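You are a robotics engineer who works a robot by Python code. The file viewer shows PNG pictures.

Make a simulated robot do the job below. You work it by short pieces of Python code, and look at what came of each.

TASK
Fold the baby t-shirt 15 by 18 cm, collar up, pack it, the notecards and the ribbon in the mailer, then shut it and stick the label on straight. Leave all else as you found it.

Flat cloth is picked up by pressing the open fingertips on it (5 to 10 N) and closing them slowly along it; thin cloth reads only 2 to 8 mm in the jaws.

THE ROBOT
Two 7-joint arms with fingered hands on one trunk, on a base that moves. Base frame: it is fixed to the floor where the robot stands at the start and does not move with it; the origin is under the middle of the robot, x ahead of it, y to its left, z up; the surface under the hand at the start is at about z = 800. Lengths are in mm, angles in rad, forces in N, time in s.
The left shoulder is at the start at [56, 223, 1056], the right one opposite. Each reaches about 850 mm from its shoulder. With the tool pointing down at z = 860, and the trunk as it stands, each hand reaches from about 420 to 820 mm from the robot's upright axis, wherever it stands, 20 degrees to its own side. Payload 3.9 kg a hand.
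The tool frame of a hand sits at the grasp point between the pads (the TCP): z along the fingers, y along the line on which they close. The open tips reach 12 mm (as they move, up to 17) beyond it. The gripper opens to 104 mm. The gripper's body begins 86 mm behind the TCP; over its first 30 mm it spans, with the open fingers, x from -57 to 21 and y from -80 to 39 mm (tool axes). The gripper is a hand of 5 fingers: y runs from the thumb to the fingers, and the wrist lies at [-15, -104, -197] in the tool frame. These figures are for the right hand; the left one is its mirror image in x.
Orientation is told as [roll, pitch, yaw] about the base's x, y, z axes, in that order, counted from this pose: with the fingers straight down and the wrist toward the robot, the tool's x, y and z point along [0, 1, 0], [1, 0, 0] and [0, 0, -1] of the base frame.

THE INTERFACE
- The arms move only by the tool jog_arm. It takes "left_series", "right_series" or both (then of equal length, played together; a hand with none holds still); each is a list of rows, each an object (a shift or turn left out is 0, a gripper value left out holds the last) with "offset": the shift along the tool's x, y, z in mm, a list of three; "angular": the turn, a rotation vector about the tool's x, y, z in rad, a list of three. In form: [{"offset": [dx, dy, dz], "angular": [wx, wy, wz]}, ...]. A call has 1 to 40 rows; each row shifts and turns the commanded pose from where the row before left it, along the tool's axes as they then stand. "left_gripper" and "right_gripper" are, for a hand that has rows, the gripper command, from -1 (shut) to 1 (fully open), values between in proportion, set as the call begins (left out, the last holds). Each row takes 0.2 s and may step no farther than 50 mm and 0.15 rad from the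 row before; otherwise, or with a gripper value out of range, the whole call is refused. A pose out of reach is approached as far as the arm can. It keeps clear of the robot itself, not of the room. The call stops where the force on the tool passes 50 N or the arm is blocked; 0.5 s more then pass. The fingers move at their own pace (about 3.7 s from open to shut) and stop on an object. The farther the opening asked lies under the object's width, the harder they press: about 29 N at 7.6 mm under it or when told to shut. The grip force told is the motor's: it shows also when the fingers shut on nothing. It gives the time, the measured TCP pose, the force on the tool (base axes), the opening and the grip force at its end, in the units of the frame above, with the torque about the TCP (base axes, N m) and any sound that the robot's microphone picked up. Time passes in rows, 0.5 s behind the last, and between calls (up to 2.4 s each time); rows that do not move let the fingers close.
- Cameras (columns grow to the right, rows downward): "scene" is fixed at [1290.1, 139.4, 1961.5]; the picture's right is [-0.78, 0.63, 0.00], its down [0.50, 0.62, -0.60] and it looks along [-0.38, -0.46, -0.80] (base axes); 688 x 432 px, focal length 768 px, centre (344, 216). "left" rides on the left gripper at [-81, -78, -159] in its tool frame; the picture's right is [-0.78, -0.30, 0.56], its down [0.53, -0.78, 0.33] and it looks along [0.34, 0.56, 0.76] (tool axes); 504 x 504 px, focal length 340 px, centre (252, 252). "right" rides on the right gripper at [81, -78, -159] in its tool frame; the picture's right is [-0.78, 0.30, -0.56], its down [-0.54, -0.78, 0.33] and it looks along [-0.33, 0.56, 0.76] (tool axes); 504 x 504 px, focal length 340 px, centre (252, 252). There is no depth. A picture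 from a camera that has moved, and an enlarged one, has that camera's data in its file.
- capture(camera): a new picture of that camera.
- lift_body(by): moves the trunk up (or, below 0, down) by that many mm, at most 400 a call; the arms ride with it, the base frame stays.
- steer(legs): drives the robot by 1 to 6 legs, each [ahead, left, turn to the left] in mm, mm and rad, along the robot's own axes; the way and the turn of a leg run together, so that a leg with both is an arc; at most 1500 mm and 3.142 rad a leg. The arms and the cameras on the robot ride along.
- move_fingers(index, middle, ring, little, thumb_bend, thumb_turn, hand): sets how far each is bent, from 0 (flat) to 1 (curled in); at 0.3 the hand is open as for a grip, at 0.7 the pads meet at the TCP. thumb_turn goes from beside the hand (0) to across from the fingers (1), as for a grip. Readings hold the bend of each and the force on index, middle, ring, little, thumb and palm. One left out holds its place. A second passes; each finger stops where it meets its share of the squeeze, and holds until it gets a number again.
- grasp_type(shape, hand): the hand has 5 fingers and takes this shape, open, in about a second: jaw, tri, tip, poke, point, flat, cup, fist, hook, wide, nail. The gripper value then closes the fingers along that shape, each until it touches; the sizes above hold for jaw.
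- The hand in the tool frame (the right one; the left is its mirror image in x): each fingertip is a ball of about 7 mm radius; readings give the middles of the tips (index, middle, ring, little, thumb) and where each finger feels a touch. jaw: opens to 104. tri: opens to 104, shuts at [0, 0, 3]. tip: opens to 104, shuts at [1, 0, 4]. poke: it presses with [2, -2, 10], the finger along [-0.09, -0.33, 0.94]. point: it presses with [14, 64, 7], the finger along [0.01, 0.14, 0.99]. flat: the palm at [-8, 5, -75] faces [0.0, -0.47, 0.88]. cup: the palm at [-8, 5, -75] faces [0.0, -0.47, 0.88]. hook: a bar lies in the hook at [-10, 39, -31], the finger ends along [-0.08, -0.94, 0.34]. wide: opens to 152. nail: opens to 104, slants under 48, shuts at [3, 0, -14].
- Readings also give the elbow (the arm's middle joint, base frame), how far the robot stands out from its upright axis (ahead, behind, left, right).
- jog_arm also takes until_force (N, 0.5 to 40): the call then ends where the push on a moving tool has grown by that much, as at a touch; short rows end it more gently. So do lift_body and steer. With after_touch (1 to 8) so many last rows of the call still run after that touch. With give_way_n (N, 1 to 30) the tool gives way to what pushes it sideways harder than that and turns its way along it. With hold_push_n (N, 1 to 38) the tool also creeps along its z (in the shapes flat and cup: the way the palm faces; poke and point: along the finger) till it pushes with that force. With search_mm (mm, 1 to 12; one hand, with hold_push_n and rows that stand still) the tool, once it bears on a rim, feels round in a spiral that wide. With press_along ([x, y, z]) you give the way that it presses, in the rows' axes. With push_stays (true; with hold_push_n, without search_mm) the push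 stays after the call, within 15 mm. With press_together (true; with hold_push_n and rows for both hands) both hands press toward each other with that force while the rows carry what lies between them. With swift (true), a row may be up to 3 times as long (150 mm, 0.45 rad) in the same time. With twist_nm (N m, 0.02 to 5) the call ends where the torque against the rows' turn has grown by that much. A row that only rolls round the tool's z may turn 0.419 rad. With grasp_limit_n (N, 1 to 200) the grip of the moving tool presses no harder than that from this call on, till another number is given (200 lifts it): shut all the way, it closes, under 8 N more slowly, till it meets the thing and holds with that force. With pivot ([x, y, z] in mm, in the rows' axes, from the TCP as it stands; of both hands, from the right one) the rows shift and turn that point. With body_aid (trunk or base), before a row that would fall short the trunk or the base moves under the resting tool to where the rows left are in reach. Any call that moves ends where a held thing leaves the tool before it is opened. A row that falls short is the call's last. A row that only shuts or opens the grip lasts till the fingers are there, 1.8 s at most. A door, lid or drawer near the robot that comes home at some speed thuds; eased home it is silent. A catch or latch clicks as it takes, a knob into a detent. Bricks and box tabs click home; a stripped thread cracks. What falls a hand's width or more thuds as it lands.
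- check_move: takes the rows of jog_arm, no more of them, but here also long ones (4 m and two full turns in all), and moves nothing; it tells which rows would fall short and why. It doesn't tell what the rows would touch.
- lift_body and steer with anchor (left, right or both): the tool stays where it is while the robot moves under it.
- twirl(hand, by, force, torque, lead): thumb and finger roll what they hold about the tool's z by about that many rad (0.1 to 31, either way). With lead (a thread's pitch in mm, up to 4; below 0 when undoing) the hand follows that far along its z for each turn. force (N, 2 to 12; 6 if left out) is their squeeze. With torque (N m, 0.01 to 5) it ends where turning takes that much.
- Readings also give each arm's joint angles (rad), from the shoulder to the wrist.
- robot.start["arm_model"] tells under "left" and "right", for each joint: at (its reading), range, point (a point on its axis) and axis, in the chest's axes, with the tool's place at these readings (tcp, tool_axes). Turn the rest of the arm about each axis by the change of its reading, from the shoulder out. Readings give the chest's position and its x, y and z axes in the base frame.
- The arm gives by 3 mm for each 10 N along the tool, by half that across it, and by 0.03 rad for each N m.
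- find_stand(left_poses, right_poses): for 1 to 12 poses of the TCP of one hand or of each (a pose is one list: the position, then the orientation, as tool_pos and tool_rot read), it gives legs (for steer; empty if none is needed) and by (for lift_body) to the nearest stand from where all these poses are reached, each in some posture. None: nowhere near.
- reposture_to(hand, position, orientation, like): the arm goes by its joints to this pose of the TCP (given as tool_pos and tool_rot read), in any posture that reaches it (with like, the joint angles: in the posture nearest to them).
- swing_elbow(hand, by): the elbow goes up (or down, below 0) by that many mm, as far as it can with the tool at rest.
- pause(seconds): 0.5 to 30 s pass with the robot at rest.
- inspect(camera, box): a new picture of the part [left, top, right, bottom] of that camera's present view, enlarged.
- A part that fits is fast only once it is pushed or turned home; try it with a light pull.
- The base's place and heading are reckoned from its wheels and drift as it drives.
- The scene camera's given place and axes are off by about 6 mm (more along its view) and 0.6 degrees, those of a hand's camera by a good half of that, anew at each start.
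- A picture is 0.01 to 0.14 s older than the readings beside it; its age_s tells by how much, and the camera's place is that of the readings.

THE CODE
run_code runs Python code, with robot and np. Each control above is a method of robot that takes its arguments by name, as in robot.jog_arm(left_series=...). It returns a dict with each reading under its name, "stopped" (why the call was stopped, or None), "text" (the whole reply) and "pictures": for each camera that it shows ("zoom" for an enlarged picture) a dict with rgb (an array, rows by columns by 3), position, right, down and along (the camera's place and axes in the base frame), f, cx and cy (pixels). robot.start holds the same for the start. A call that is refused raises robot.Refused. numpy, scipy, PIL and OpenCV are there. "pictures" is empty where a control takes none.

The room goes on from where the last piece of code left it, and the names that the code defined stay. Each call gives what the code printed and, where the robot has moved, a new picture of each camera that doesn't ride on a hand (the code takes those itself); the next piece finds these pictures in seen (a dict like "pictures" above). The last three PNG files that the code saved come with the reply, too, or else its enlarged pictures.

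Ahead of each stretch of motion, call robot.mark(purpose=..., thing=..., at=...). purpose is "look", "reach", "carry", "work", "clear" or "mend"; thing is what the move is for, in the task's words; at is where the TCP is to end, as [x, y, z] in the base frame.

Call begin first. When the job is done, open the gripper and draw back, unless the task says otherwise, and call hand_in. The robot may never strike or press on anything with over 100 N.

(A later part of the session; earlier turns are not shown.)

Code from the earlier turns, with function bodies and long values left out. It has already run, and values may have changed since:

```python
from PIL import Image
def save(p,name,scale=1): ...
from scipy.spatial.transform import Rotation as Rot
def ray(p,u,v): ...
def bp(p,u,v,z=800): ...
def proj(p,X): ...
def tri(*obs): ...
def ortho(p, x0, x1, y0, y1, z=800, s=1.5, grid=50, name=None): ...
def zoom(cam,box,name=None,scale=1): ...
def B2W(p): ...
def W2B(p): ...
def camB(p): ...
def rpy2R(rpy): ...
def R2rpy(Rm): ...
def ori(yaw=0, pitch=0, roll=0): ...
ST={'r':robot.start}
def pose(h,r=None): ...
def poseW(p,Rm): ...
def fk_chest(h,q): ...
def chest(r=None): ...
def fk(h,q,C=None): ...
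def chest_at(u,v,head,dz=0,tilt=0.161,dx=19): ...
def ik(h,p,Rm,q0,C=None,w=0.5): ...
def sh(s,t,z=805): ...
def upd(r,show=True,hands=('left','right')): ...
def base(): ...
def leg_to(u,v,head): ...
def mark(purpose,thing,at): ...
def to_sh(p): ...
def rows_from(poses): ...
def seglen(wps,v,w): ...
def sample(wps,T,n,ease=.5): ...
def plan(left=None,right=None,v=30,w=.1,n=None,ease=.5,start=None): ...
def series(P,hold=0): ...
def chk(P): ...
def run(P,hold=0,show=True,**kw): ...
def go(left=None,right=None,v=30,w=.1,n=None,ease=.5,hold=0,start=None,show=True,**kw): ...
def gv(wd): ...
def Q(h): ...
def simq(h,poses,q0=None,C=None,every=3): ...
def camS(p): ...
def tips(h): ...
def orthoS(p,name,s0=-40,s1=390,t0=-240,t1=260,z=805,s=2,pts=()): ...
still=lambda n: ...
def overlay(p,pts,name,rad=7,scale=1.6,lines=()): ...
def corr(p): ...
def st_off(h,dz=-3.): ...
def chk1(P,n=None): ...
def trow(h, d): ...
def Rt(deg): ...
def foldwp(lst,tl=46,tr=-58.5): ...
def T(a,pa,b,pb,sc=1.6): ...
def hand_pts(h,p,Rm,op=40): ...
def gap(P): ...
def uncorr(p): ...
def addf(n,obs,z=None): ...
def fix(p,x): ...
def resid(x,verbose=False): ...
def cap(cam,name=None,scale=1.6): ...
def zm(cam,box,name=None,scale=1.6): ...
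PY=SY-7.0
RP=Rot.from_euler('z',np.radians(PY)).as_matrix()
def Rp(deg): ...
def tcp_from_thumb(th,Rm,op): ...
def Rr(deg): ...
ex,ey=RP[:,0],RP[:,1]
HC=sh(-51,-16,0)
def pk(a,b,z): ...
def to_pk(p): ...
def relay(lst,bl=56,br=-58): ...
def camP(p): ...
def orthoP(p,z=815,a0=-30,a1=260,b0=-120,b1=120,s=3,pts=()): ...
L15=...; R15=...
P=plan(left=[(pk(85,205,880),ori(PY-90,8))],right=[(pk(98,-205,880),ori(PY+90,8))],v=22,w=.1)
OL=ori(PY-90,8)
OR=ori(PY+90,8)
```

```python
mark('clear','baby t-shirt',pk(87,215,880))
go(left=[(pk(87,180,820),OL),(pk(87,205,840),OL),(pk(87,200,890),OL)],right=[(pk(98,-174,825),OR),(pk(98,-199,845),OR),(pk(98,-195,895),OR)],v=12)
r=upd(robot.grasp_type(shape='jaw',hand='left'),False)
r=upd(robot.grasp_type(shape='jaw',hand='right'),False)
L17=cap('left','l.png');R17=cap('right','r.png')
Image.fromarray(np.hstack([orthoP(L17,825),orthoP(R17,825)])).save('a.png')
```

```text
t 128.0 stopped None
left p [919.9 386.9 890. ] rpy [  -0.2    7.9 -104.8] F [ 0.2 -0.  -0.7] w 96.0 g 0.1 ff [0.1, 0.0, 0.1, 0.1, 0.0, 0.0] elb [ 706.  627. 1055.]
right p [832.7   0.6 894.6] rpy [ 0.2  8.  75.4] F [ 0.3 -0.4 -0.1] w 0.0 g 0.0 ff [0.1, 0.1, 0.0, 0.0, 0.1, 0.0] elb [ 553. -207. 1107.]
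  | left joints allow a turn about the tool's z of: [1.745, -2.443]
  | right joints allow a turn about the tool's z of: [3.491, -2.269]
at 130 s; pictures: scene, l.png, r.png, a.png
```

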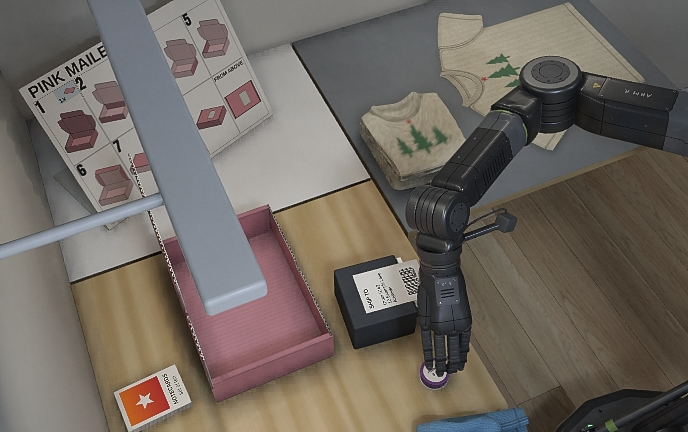

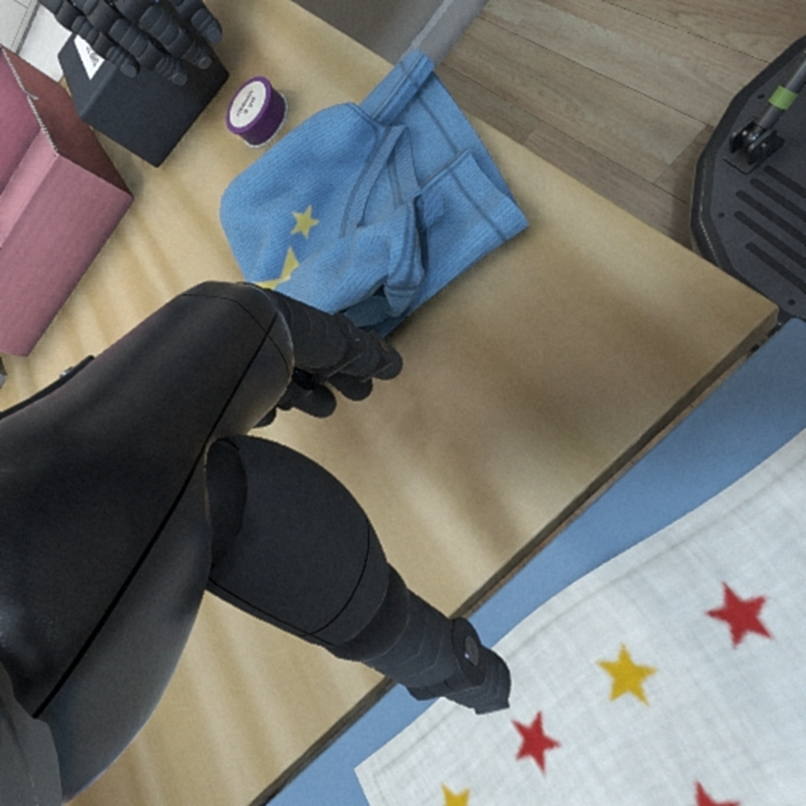

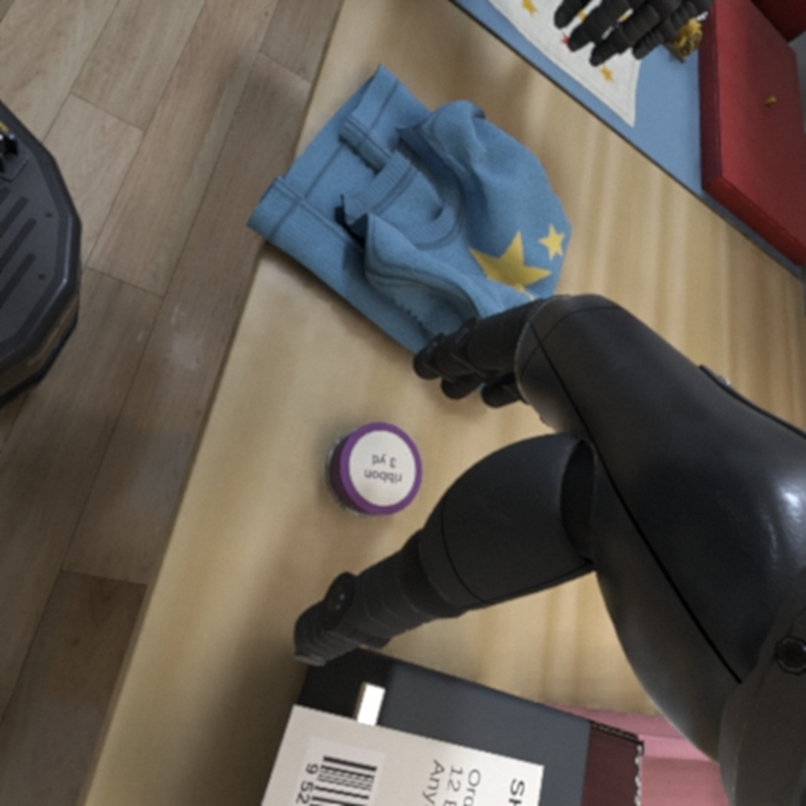

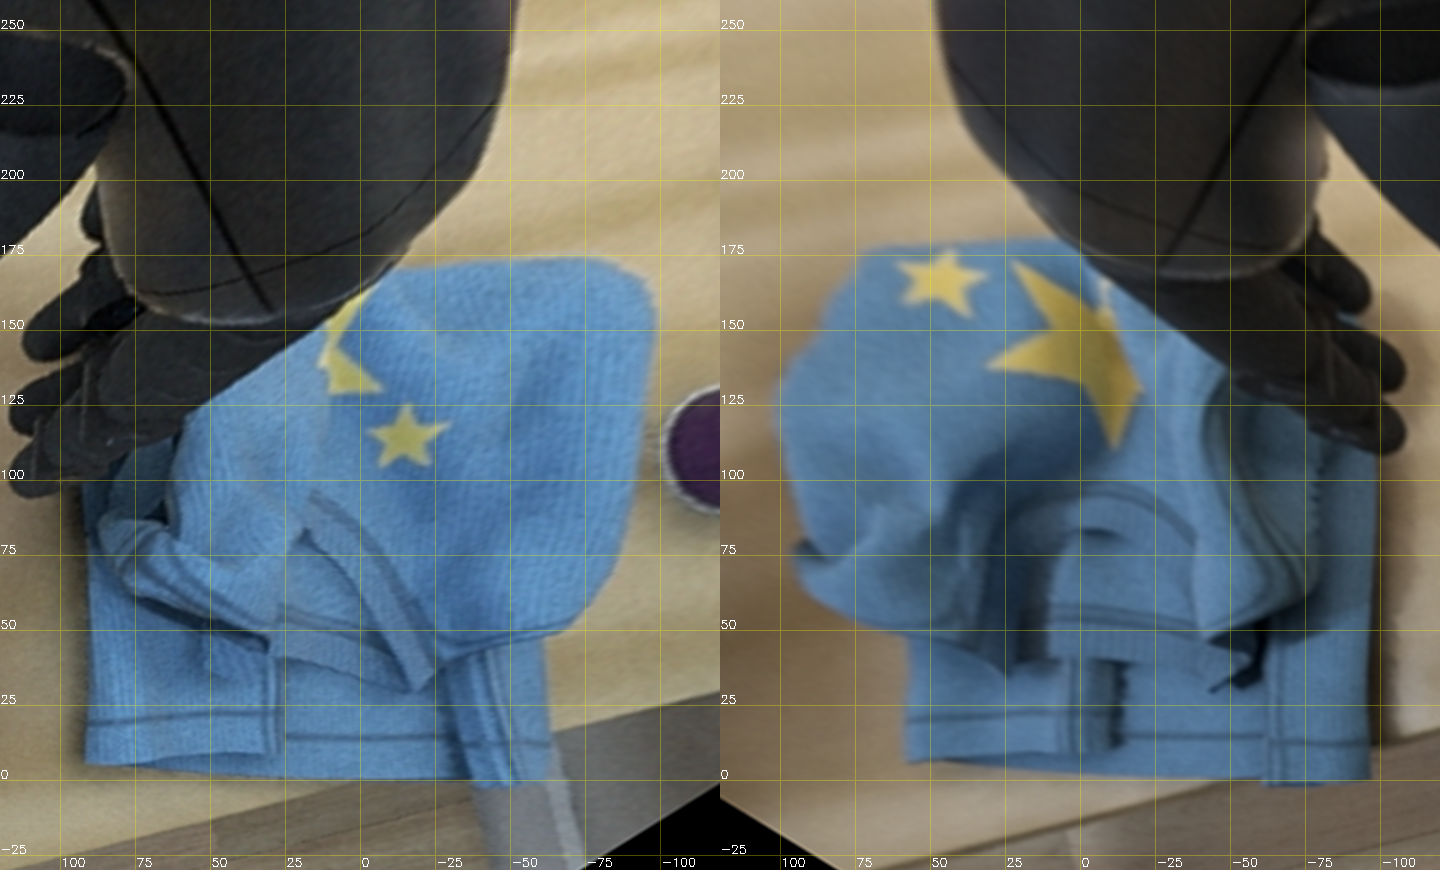

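```python
mark('reach','baby t-shirt, both sides',pk(98,68,816))
OL=ori(PY-90,-10);OR=ori(PY+90,-10)
P=plan(left=[(pk(92,130,905),ori(PY-82,0)),(pk(96,82,895),ori(PY-78,-2))],right=[(pk(98,-130,905),ori(PY+82,0)),(pk(96,-86,895),ori(PY+78,-2))],v=14,w=.1,n=12)
print(gap(P))
if chk1(P):
    run(P,left_gripper=gv(31),right_gripper=gv(31))
    L18=cap('left','l.png');R18=cap('right','r.png')
    Image.fromarray(np.hstack([orthoP(L18,812),orthoP(R18,812)])).save('a.png')
```

```text
[275. 265. 251. 233. 213. 192. 171. 149. 127. 107.  89.  74.  63.]
check: every row is in reach
t 132.9 stopped None
left p [900.8 269.8 895.3] rpy [  0.   -1.9 -92.4] F [ 0.1 -0.1 -0.1] w 31.2 g 0.2 ff [0.0, 0.0, 0.1, 0.0, 0.0, 0.0] elb [ 710.  593. 1031.]
right p [858.  107.8 895. ] rpy [-0.2 -2.1 63.7] F [ 0.1  0.1 -0.8] w 31.4 g 0.1 ff [0.0, 0.0, 0.1, 0.0, 0.0, 0.1] elb [ 579. -183. 1091.]
  | left joints allow a turn about the tool's z of: [1.396, -3.84]
  | right joints allow a turn about the tool's z of: [3.142, -2.443]
at 133 s; pictures: scene, l.png, r.png, a.png
```

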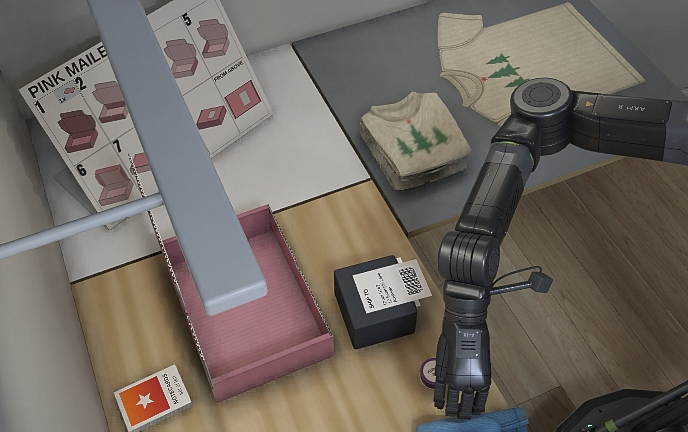

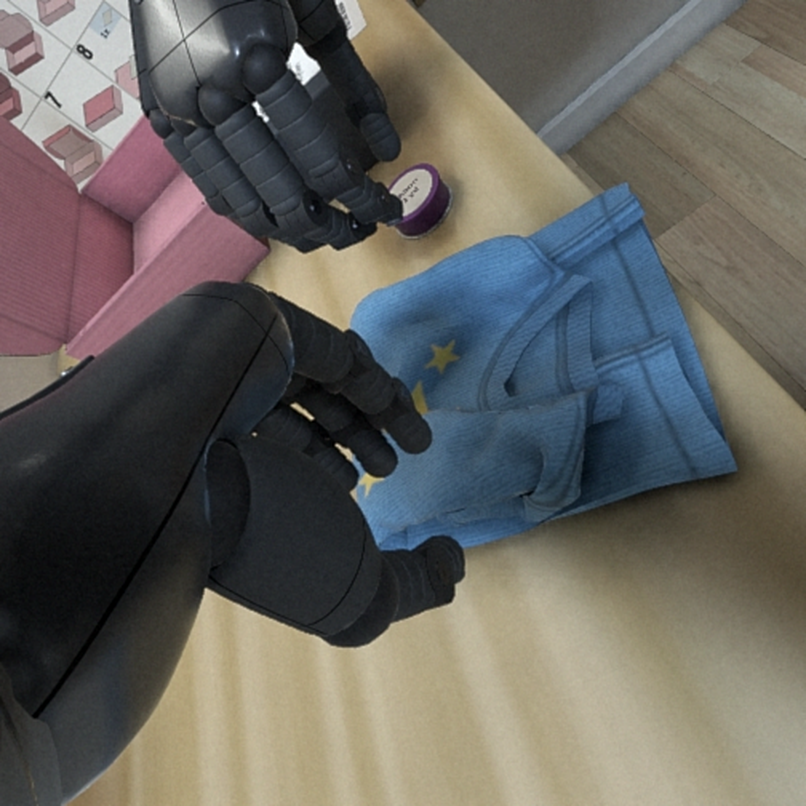

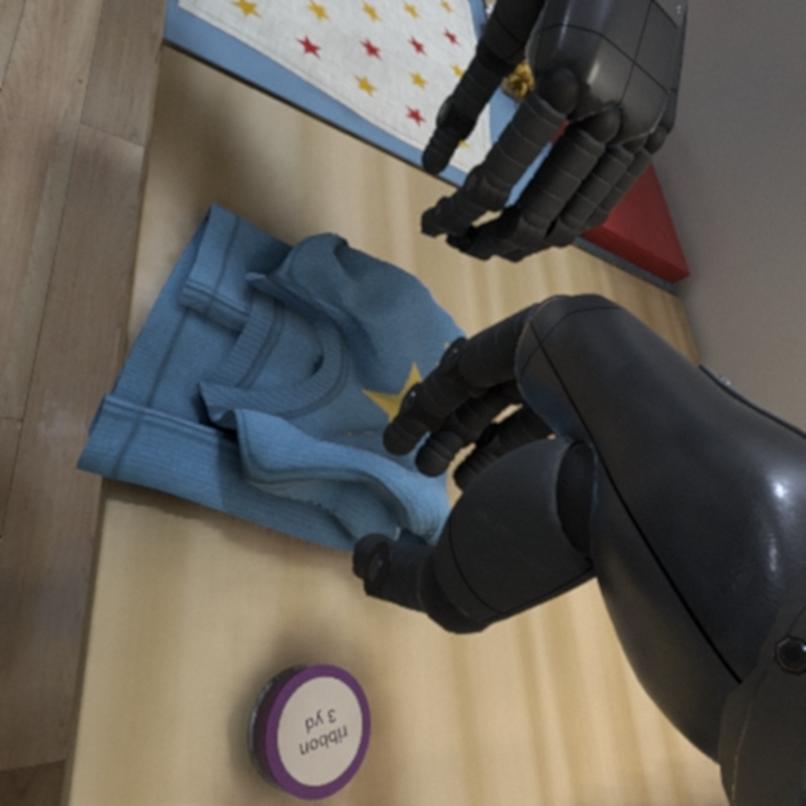

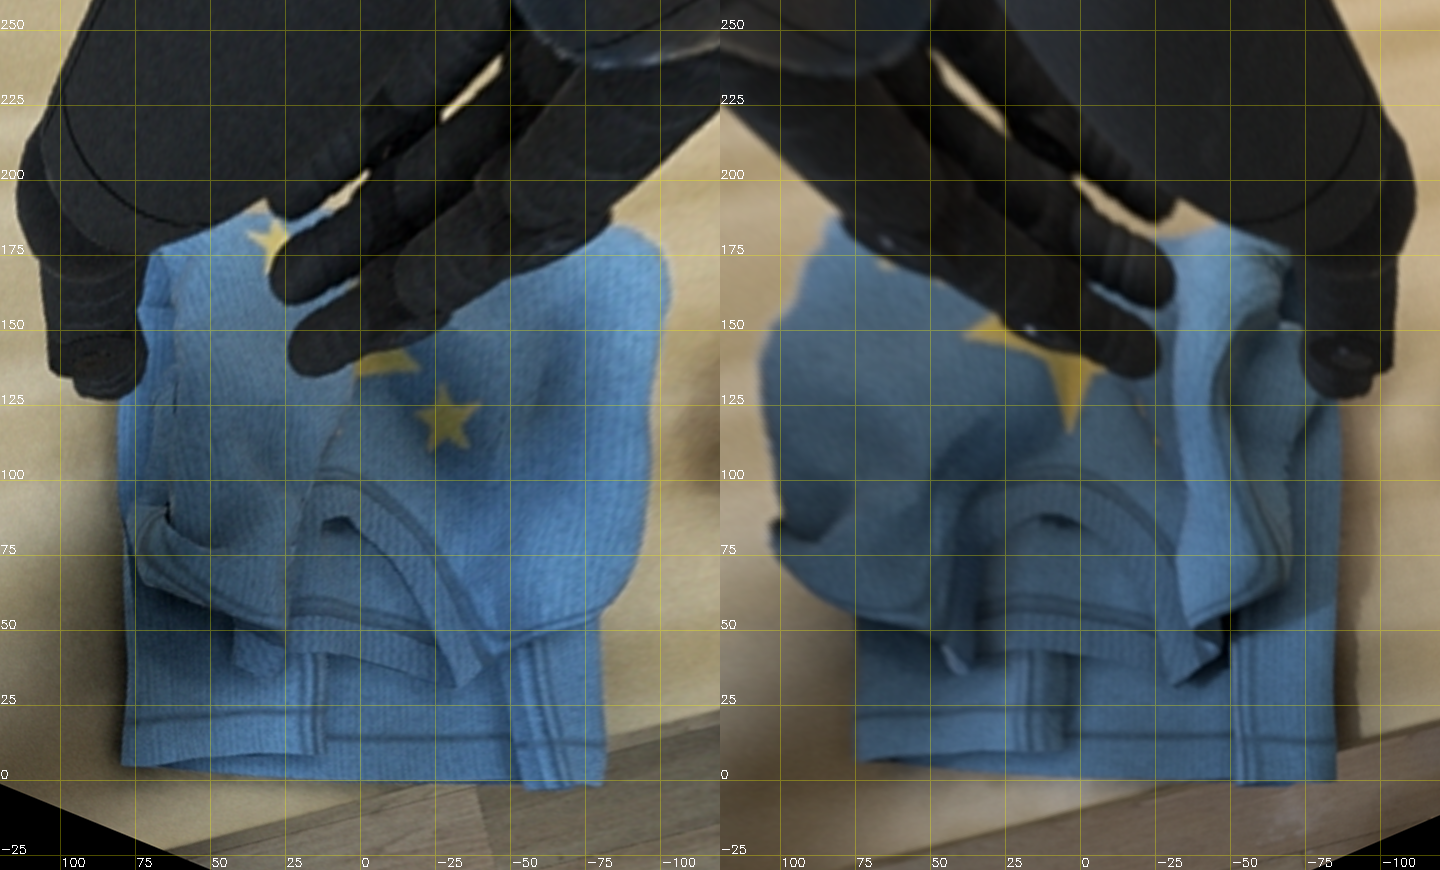

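```python
P=plan(left=[(pk(98,70,862),OL),(pk(98,66,822),OL)],right=[(pk(98,-76,862),OR),(pk(98,-72,822),OR)],v=11,w=.08)
print(gap(P))
run(P,show=False)
r=upd(robot.jog_arm(left_series=still(4),right_series=still(4),hold_push_n=5))
for h in('left','right'): print(h,[to_pk(t).round(0).tolist() for t in tips(h)])
cap('left','a.png')
mark('work','baby t-shirt, pinch both sides',pk(98,52,816))
r=upd(robot.jog_arm(left_series=[trow('left',RP@[0,-2.4,0])]*6+still(2),right_series=[trow('right',RP@[0,2.4,0])]*6+still(2),hold_push_n=5,left_gripper=-1,right_gripper=-1))
for h in('left','right'): print(h,ST['r'][h+'_fingertips'],to_pk(pose(h)[0]))
cap('left','l.png');cap('right','r.png');
```

```text
[62. 59. 56. 54. 52. 49. 47. 47.]
t 136.3 stopped None
left p [897.4 252.9 818.3] rpy [   0.5  -10.1 -104.5] F [ 0.1 -0.1  2.3] w 32.0 g 0.2 ff [0.1, 0.0, 0.1, 0.0, 0.0, 0.0] elb [699. 563. 996.]
right p [863.3 121.9 816.9] rpy [ -0.3 -10.1  75.3] F [-0.8  0.2  3.5] w 31.5 g 0.0 ff [0.0, 0.1, 0.0, 0.1, 0.0, 0.0] elb [ 577. -159. 1032.]
  | left joints allow a turn about the tool's z of: [0.873, -4.014]
  | right joints allow a turn about the tool's z of: [3.665, -2.094]
left [[92.0, 42.0, 818.0], [108.0, 42.0, 818.0], [126.0, 42.0, 822.0], [140.0, 41.0, 835.0], [100.0, 86.0, 812.0]]
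right [[91.0, -47.0, 817.0], [109.0, -49.0, 818.0], [125.0, -48.0, 821.0], [141.0, -48.0, 833.0], [98.0, -93.0, 810.0]]
t 138.4 stopped None
left p [894.1 238.5 820.2] rpy [   0.7  -10.1 -104.6] F [0.2 0.1 5.5] w 0.0 g 29.3 ff [0.0, 0.1, 0.0, 0.1, 0.0, 0.0] elb [701. 555. 996.]
right p [867.  136.1 819.6] rpy [  0.1 -10.   75.3] F [-1.3  1.3  5.8] w 0.0 g 29.1 ff [0.1, 0.0, 0.0, 0.0, 0.1, 0.1] elb [ 586. -150. 1032.]
  | left joints allow a turn about the tool's z of: [0.873, -2.793]
  | right joints allow a turn about the tool's z of: [3.665, -2.094]
left [[-7.3, 5.0, 4.8], [10.6, 5.9, 4.0], [27.7, -0.3, 1.2], [42.5, 2.0, -12.7], [0.0, -11.1, 4.3]] [ 98.41  49.97 820.2 ]
right [[6.6, 4.4, 3.7], [-13.1, 4.0, 2.5], [-27.5, 1.1, -0.4], [-43.3, 2.8, -11.1], [-1.3, -6.2, 3.0]] [ 97.81 -55.97 819.6 ]
at 139 s; pictures: scene, a.png, l.png, r.png
```

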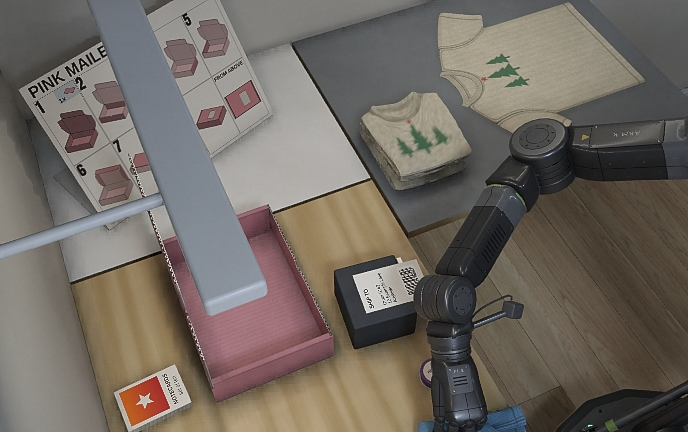

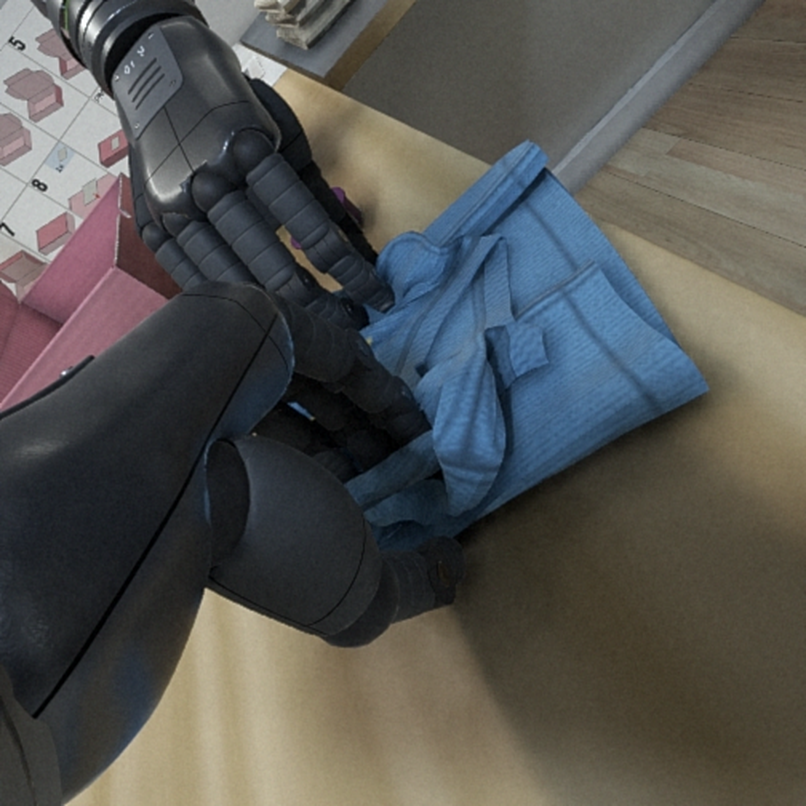

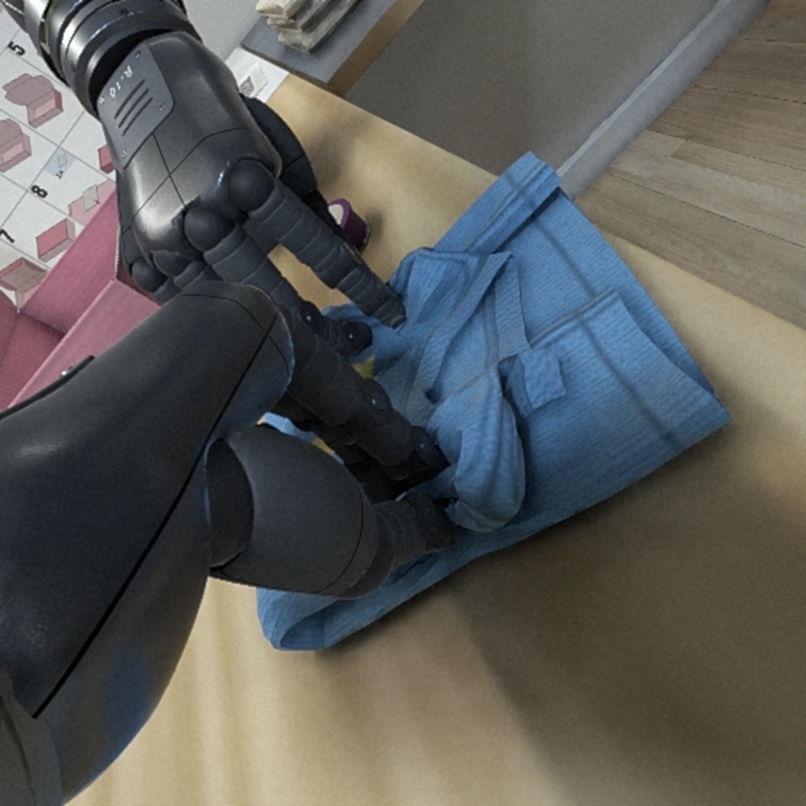

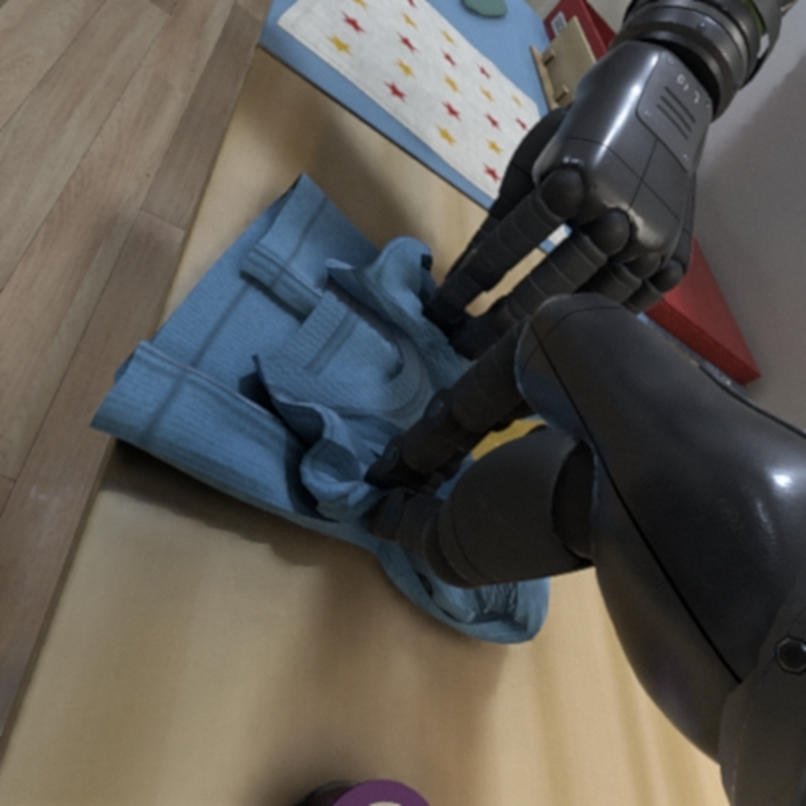

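```python
mark('carry','baby t-shirt',[1100,-221,822])
go(left=[(pk(99,51,862),OL)],right=[(pk(99,-57,862),OR)],n=6,start={h:st_off(h,-1.5) for h in('left','right')})
L19=cap('left','l.png');R19=cap('right','r.png');
```

```text
t 140.7 stopped None
left p [895.  239.7 860.5] rpy [  -0.4   -9.8 -104.4] F [ 0.2 -0.1 -0.3] w 0.0 g 29.1 ff [0.0, 0.0, 0.1, 0.1, 0.1, 0.1] elb [ 709.  559. 1011.]
right p [868.  134.5 859.3] rpy [-0.2 -9.7 75.7] F [-0.4  0.1 -1.3] w 0.0 g 28.9 ff [0.1, 0.0, 0.0, 0.0, 0.0, 0.0] elb [ 587. -158. 1049.]
  | left joints allow a turn about the tool's z of: [0.873, -4.014]
  | right joints allow a turn about the tool's z of: [3.491, -2.269]
at 141 s; pictures: scene, l.png, r.png
```

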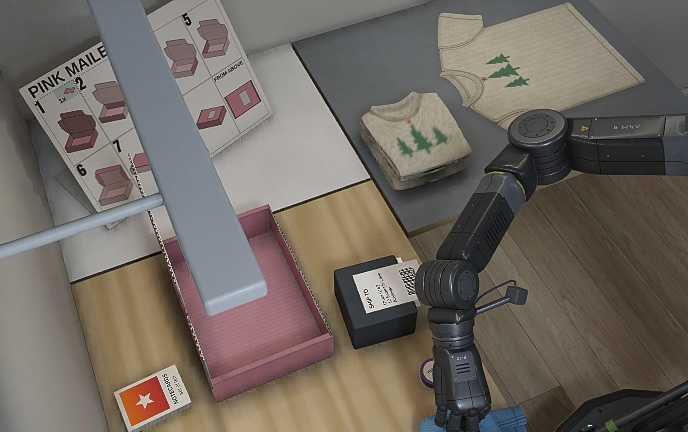

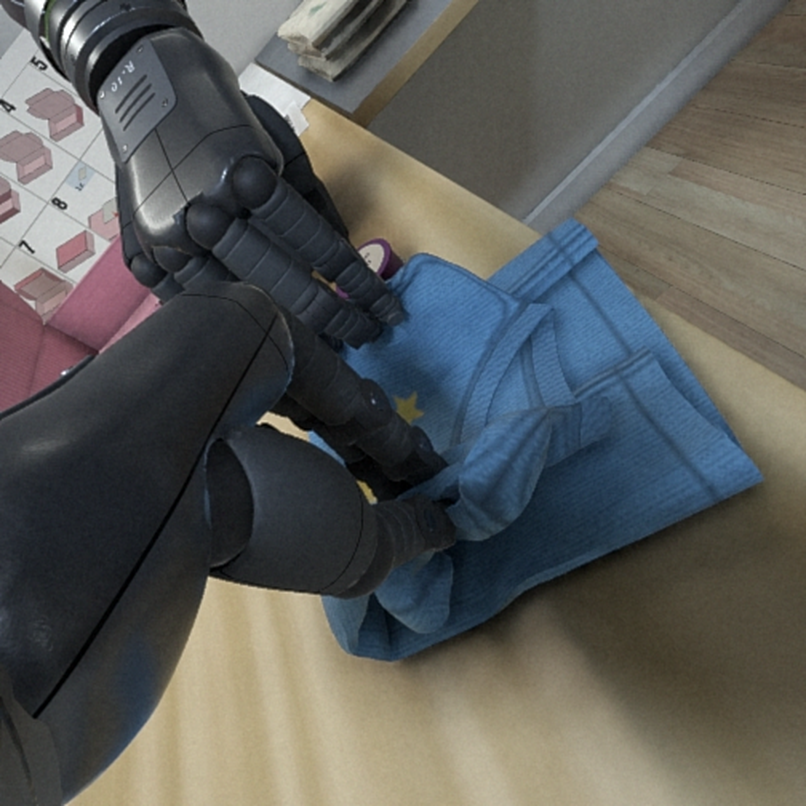

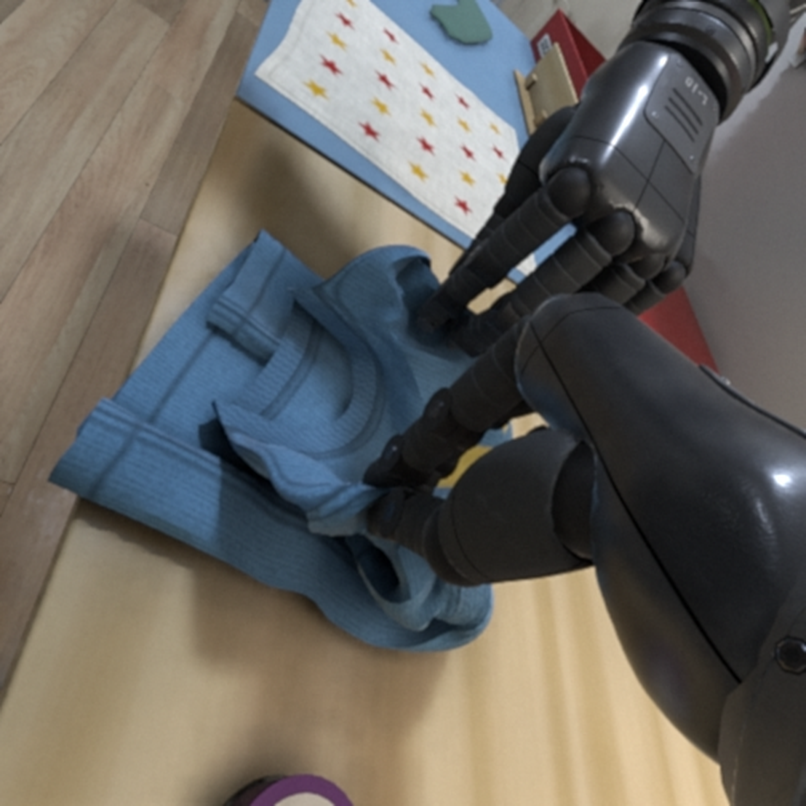

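```python
mark('mend','baby t-shirt, grip both sides anew',pk(98,68,819))
OL2=ori(PY-90,-23);OR2=ori(PY+90,-23)
go(left=[(pk(98,50,828),OL)],right=[(pk(98,-56,828),OR)],n=4,show=False)
Lw=[(pk(98,64,831),ori(PY-90,-14)),(pk(98,74,830),OL2),(pk(98,73,823),OL2)]
Rw=[(pk(98,-70,831),ori(PY+90,-14)),(pk(98,-80,830),OR2),(pk(98,-79,823),OR2)]
P={'left':sample([pose('left')]+Lw,np.array([5,3,2.]),10,.1),'right':sample([pose('right')]+Rw,np.array([5,3,2.]),10,.1)}
run(P,left_gripper=gv(31),right_gripper=gv(31),show=False)
r=upd(robot.jog_arm(left_series=still(4),right_series=still(4),hold_push_n=7))
for h in('left','right'): print(h,[to_pk(t).round(0).tolist() for t in tips(h)])
L19=cap('left','l.png');R19=cap('right','r.png');
```

```text
t 145.8 stopped None
left p [899.2 258.7 819.6] rpy [   0.1  -22.8 -104.4] F [0.1 2.6 6. ] w 32.2 g 0.1 ff [0.0, 0.0, 0.1, 0.0, 6.1, 0.0] elb [687. 562. 978.]
right p [862.5 116.4 820.6] rpy [ -0.1 -23.   75.2] F [-1.4 -1.2  7.2] w 31.2 g 0.1 ff [0.0, 0.0, 0.1, 0.1, 8.7, 0.1] elb [ 552. -163. 1003.]
  | left joints allow a turn about the tool's z of: [0.698, -4.189]
  | right joints allow a turn about the tool's z of: [0.524, -2.094]
left [[93.0, 49.0, 825.0], [109.0, 49.0, 824.0], [126.0, 50.0, 829.0], [141.0, 52.0, 840.0], [99.0, 91.0, 808.0]]
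right [[93.0, -53.0, 826.0], [110.0, -54.0, 826.0], [126.0, -55.0, 830.0], [142.0, -58.0, 841.0], [98.0, -95.0, 810.0]]
at 146 s; pictures: scene, l.png, r.png
```

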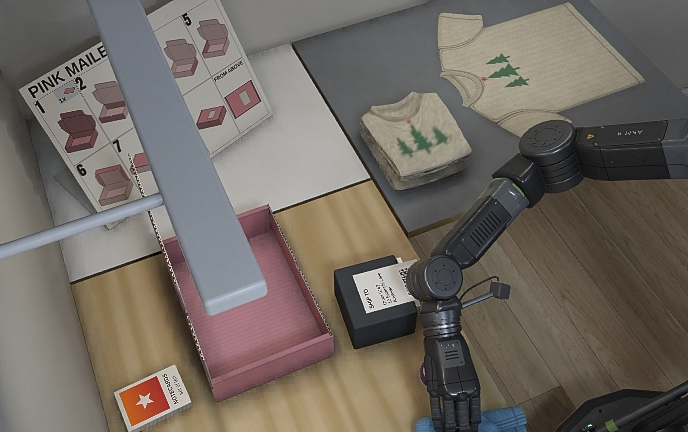

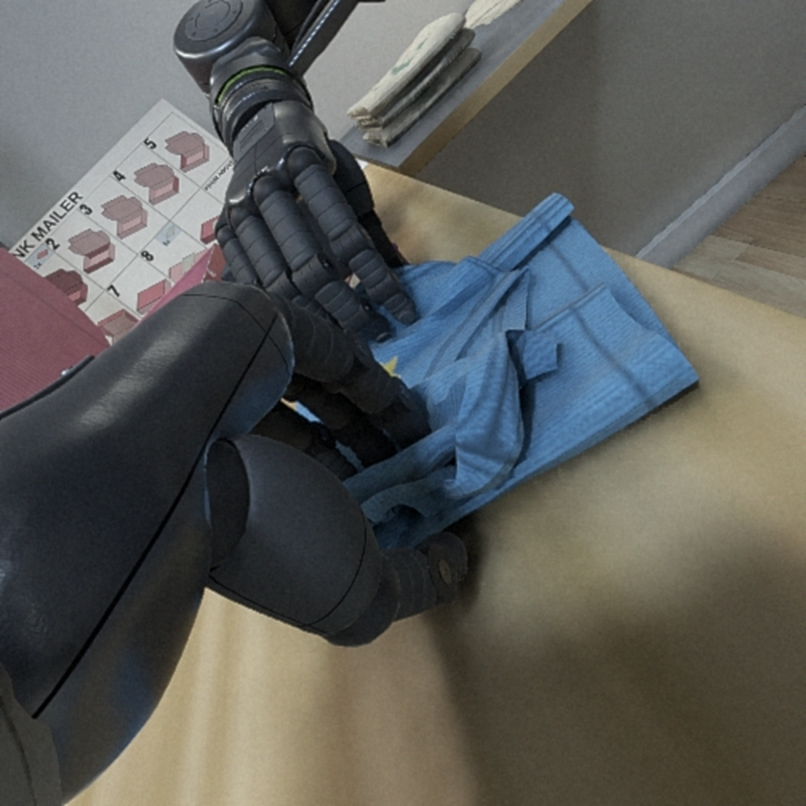

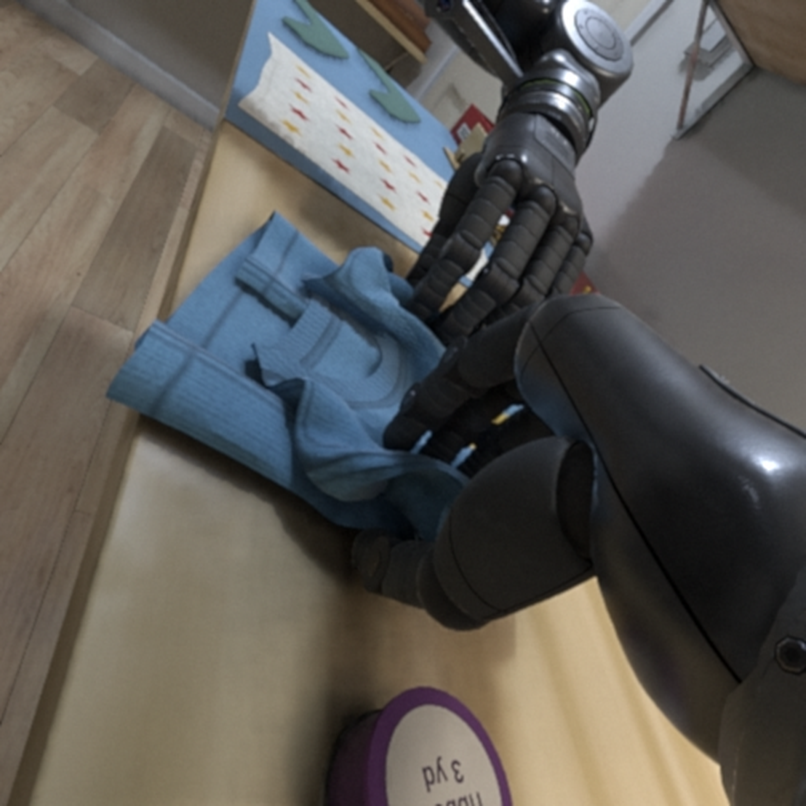

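```python
pL,pR=pose('left')[0],pose('right')[0]
OL3=ori(PY-90,-28);OR3=ori(PY+90,-28)
P=plan(left=[(pL-ey*12+[0,0,-6.5],OL3)],right=[(pR+ey*12+[0,0,-6.5],OR3)],n=5,ease=0)
run(P,hold=2,left_gripper=-1,right_gripper=-1)
for h in('left','right'): print(h,ST['r'][h+'_fingertips'],[to_pk(t).round(0).tolist() for t in tips(h)])
cap('left','a.png')
```

```text
t 147.7 stopped None
left p [895.6 246.2 816.8] rpy [   0.5  -28.4 -105.1] F [-0.2  0.8 11. ] w 0.0 g 29.0 ff [0.1, 0.1, 0.0, 0.0, 0.0, 0.0] elb [684. 551. 970.]
right p [865.8 128.2 817.5] rpy [ -0.5 -28.2  75.6] F [-1.2  0.2 11. ] w 0.0 g 28.9 ff [0.0, 0.0, 0.0, 0.0, 2.7, 0.1] elb [ 550. -152.  988.]
  | left joints allow a turn about the tool's z of: [0.524, -4.189]
  | right joints allow a turn about the tool's z of: [0.524, -1.92]
left [[-5.8, 7.0, 5.0], [13.1, 7.4, 4.9], [27.7, 1.2, 1.1], [43.2, 2.1, -11.8], [-0.5, -8.9, 2.8]] [[92.0, 49.0, 816.0], [111.0, 49.0, 816.0], [126.0, 56.0, 817.0], [141.0, 61.0, 829.0], [98.0, 64.0, 810.0]]
right [[6.7, 4.7, 4.8], [-10.8, 4.3, 5.0], [-27.3, 0.9, 0.3], [-41.9, 2.1, -11.9], [0.1, -8.8, 2.9]] [[92.0, -57.0, 815.0], [109.0, -58.0, 815.0], [126.0, -63.0, 818.0], [140.0, -68.0, 829.0], [99.0, -70.0, 811.0]]
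at 149 s; pictures: scene, a.png
```

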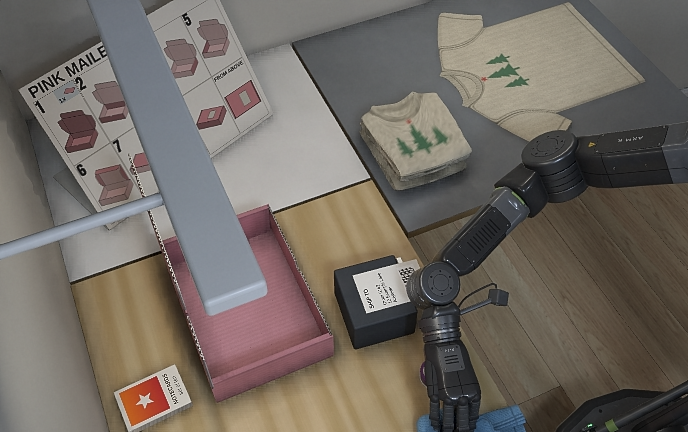

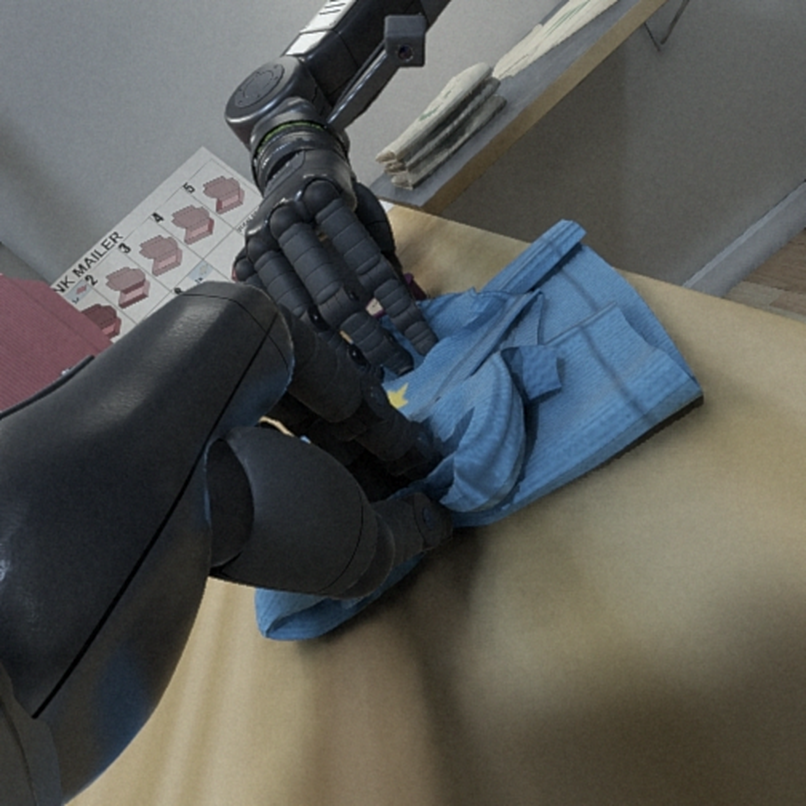

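```python
mark('carry','baby t-shirt',[1100,-221,822])
go(left=[(pk(99,57,866),ori(PY-90,-24))],right=[(pk(99,-63,866),ori(PY+90,-24))],n=7,start={h:st_off(h,-4.5) for h in('left','right')})
L19=cap('left','l.png');R19=cap('right','r.png');
```

```text
t 150.3 stopped None
left p [896.4 245.2 863.5] rpy [  -0.4  -23.5 -104.4] F [-0.1 -0.1 -0.5] w 0.0 g 28.9 ff [0.0, 0.0, 0.0, 0.1, 0.0, 0.0] elb [692. 565. 987.]
right p [865.6 129.  861.8] rpy [  0.5 -24.   75.4] F [-1.   1.5 -1.9] w 0.0 g 29.5 ff [0.1, 0.0, 0.1, 0.0, 0.0, 0.1] elb [ 558. -165. 1015.]
  | left joints allow a turn about the tool's z of: [0.873, -4.363]
  | right joints allow a turn about the tool's z of: [0.524, -2.094]
at 151 s; pictures: scene, l.png, r.png
```

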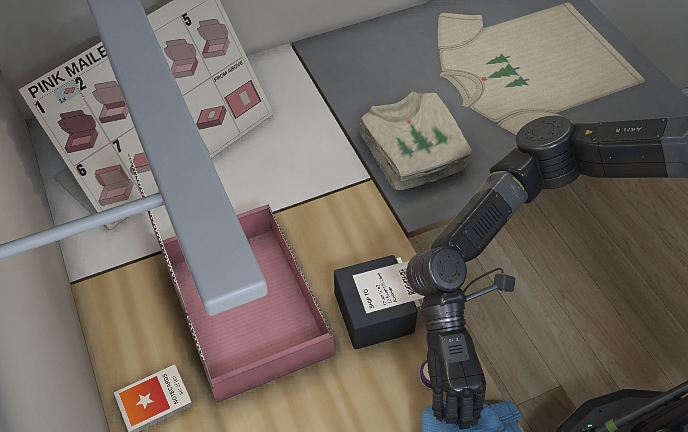

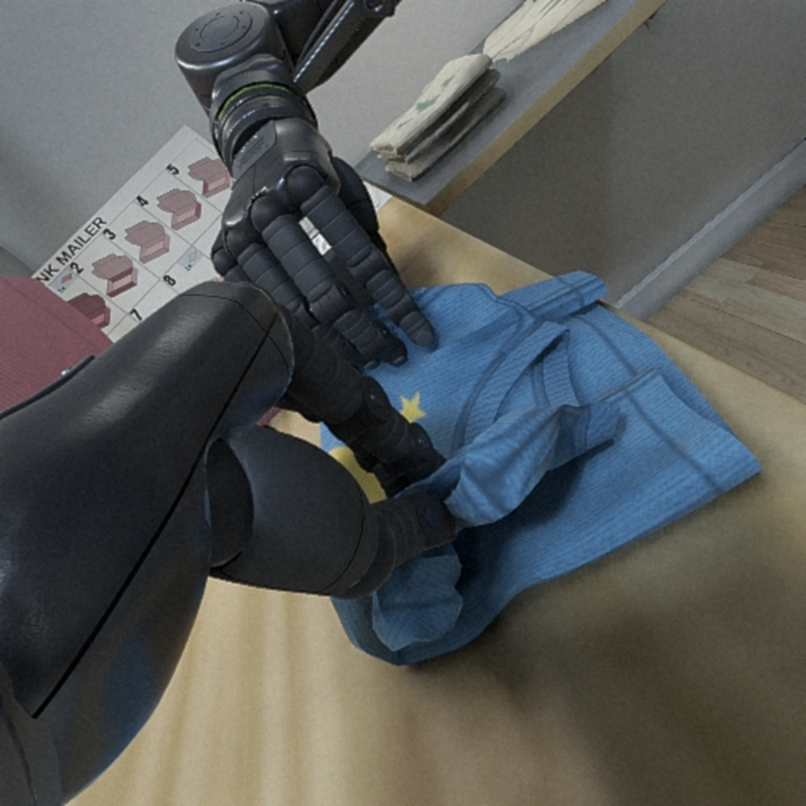

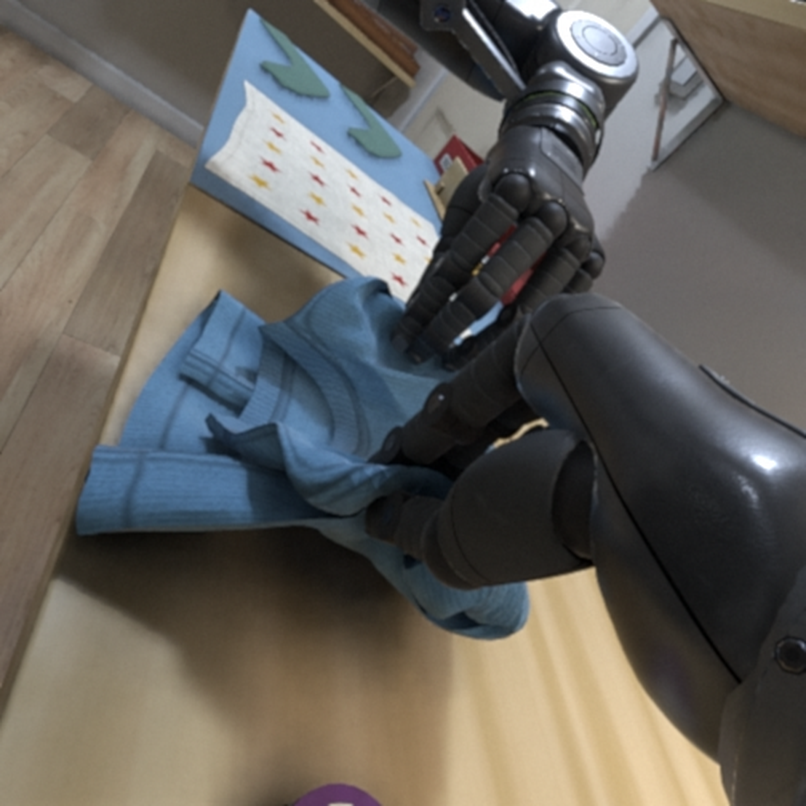

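```python
mark('mend','baby t-shirt, left side over the bench edge',[785,246,826])
PY_old,RP_old,HC_old=PY,RP.copy(),HC.copy()
def frame(yaw,hc):
    global PY,RP,HC,ex,ey
    PY=yaw; RP=Rot.from_euler('z',np.radians(yaw)).as_matrix(); HC=np.array([hc[0],hc[1],0.]); ex,ey=RP[:,0],RP[:,1]
def pair(cu,cv,z,yaw,pl=-24,pr=-24,yl=-90,yr=90,d=60,da=0):
    Rz=Rot.from_euler('z',np.radians(yaw)).as_matrix(); c=np.array([cu,cv,z])
    return (c+Rz@[da,d,0],ori(yaw+yl,pl)),(c+Rz@[0,-d,0],ori(yaw+yr,pr))
W=[pair(879,187,836,-14),pair(845,187,830,-6),pair(793,187,828,8)]
P=plan(left=[w[0] for w in W],right=[w[1] for w in W],v=11,w=.06)
simq('left',P['left'],every=30); simq('right',P['right'],every=30)
if chk1(P):
    run(P)
    frame(8,np.array([793,187])-Rot.from_euler('z',np.radians(8)).apply([99,-3,0])[:2])
    L20=cap('left','l.png');R20=cap('right','r.png');
    Image.fromarray(np.hstack([orthoP(L20,805),orthoP(R20,805)])).save('a.png')
```

```text
left 0 [896. 245. 863.] [ 0.98  0.34 -0.8   1.08  1.81 -1.34 -1.31] 0.0 0.0 elb [695. 564. 986.] wr [ 956.  410. 1003.]
left 13 [785. 246. 828.] [ 0.55  0.62 -0.81  1.86  1.37 -0.82 -0.66] 0.0 0.0 elb [591. 660. 928.] wr [775. 422. 966.]
right 0 [866. 129. 862.] [ 0.98  0.7  -1.06  1.4   2.05 -0.95 -1.19] 0.0 0.0 elb [ 559. -164. 1014.] wr [838. -45. 999.]
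right 13 [801. 128. 828.] [ 0.95  0.66 -1.08  1.32  2.13 -1.27 -1.51] 0.0 0.0 elb [ 560. -154. 1002.] wr [841. -44. 966.]
check: every row is in reach
t 153.9 stopped None
left p [784.5 246.8 828.6] rpy [ -0.2 -24.  -82.1] F [ 0.2 -0.1  0.1] w 0.0 g 29.3 ff [0.0, 0.0, 0.1, 0.1, 0.0, 0.0] elb [594. 665. 934.]
right p [802.  127.5 828.8] rpy [ -0.1 -24.   98. ] F [-1.   1.2 -2.1] w 0.0 g 29.2 ff [0.1, 0.1, 0.1, 0.1, 0.1, 0.1] elb [ 560. -154. 1002.]
  | left joints allow a turn about the tool's z of: [2.967, -2.094]
  | right joints allow a turn about the tool's z of: [0.873, -1.92]
at 155 s; pictures: scene, l.png, r.png, a.png
```

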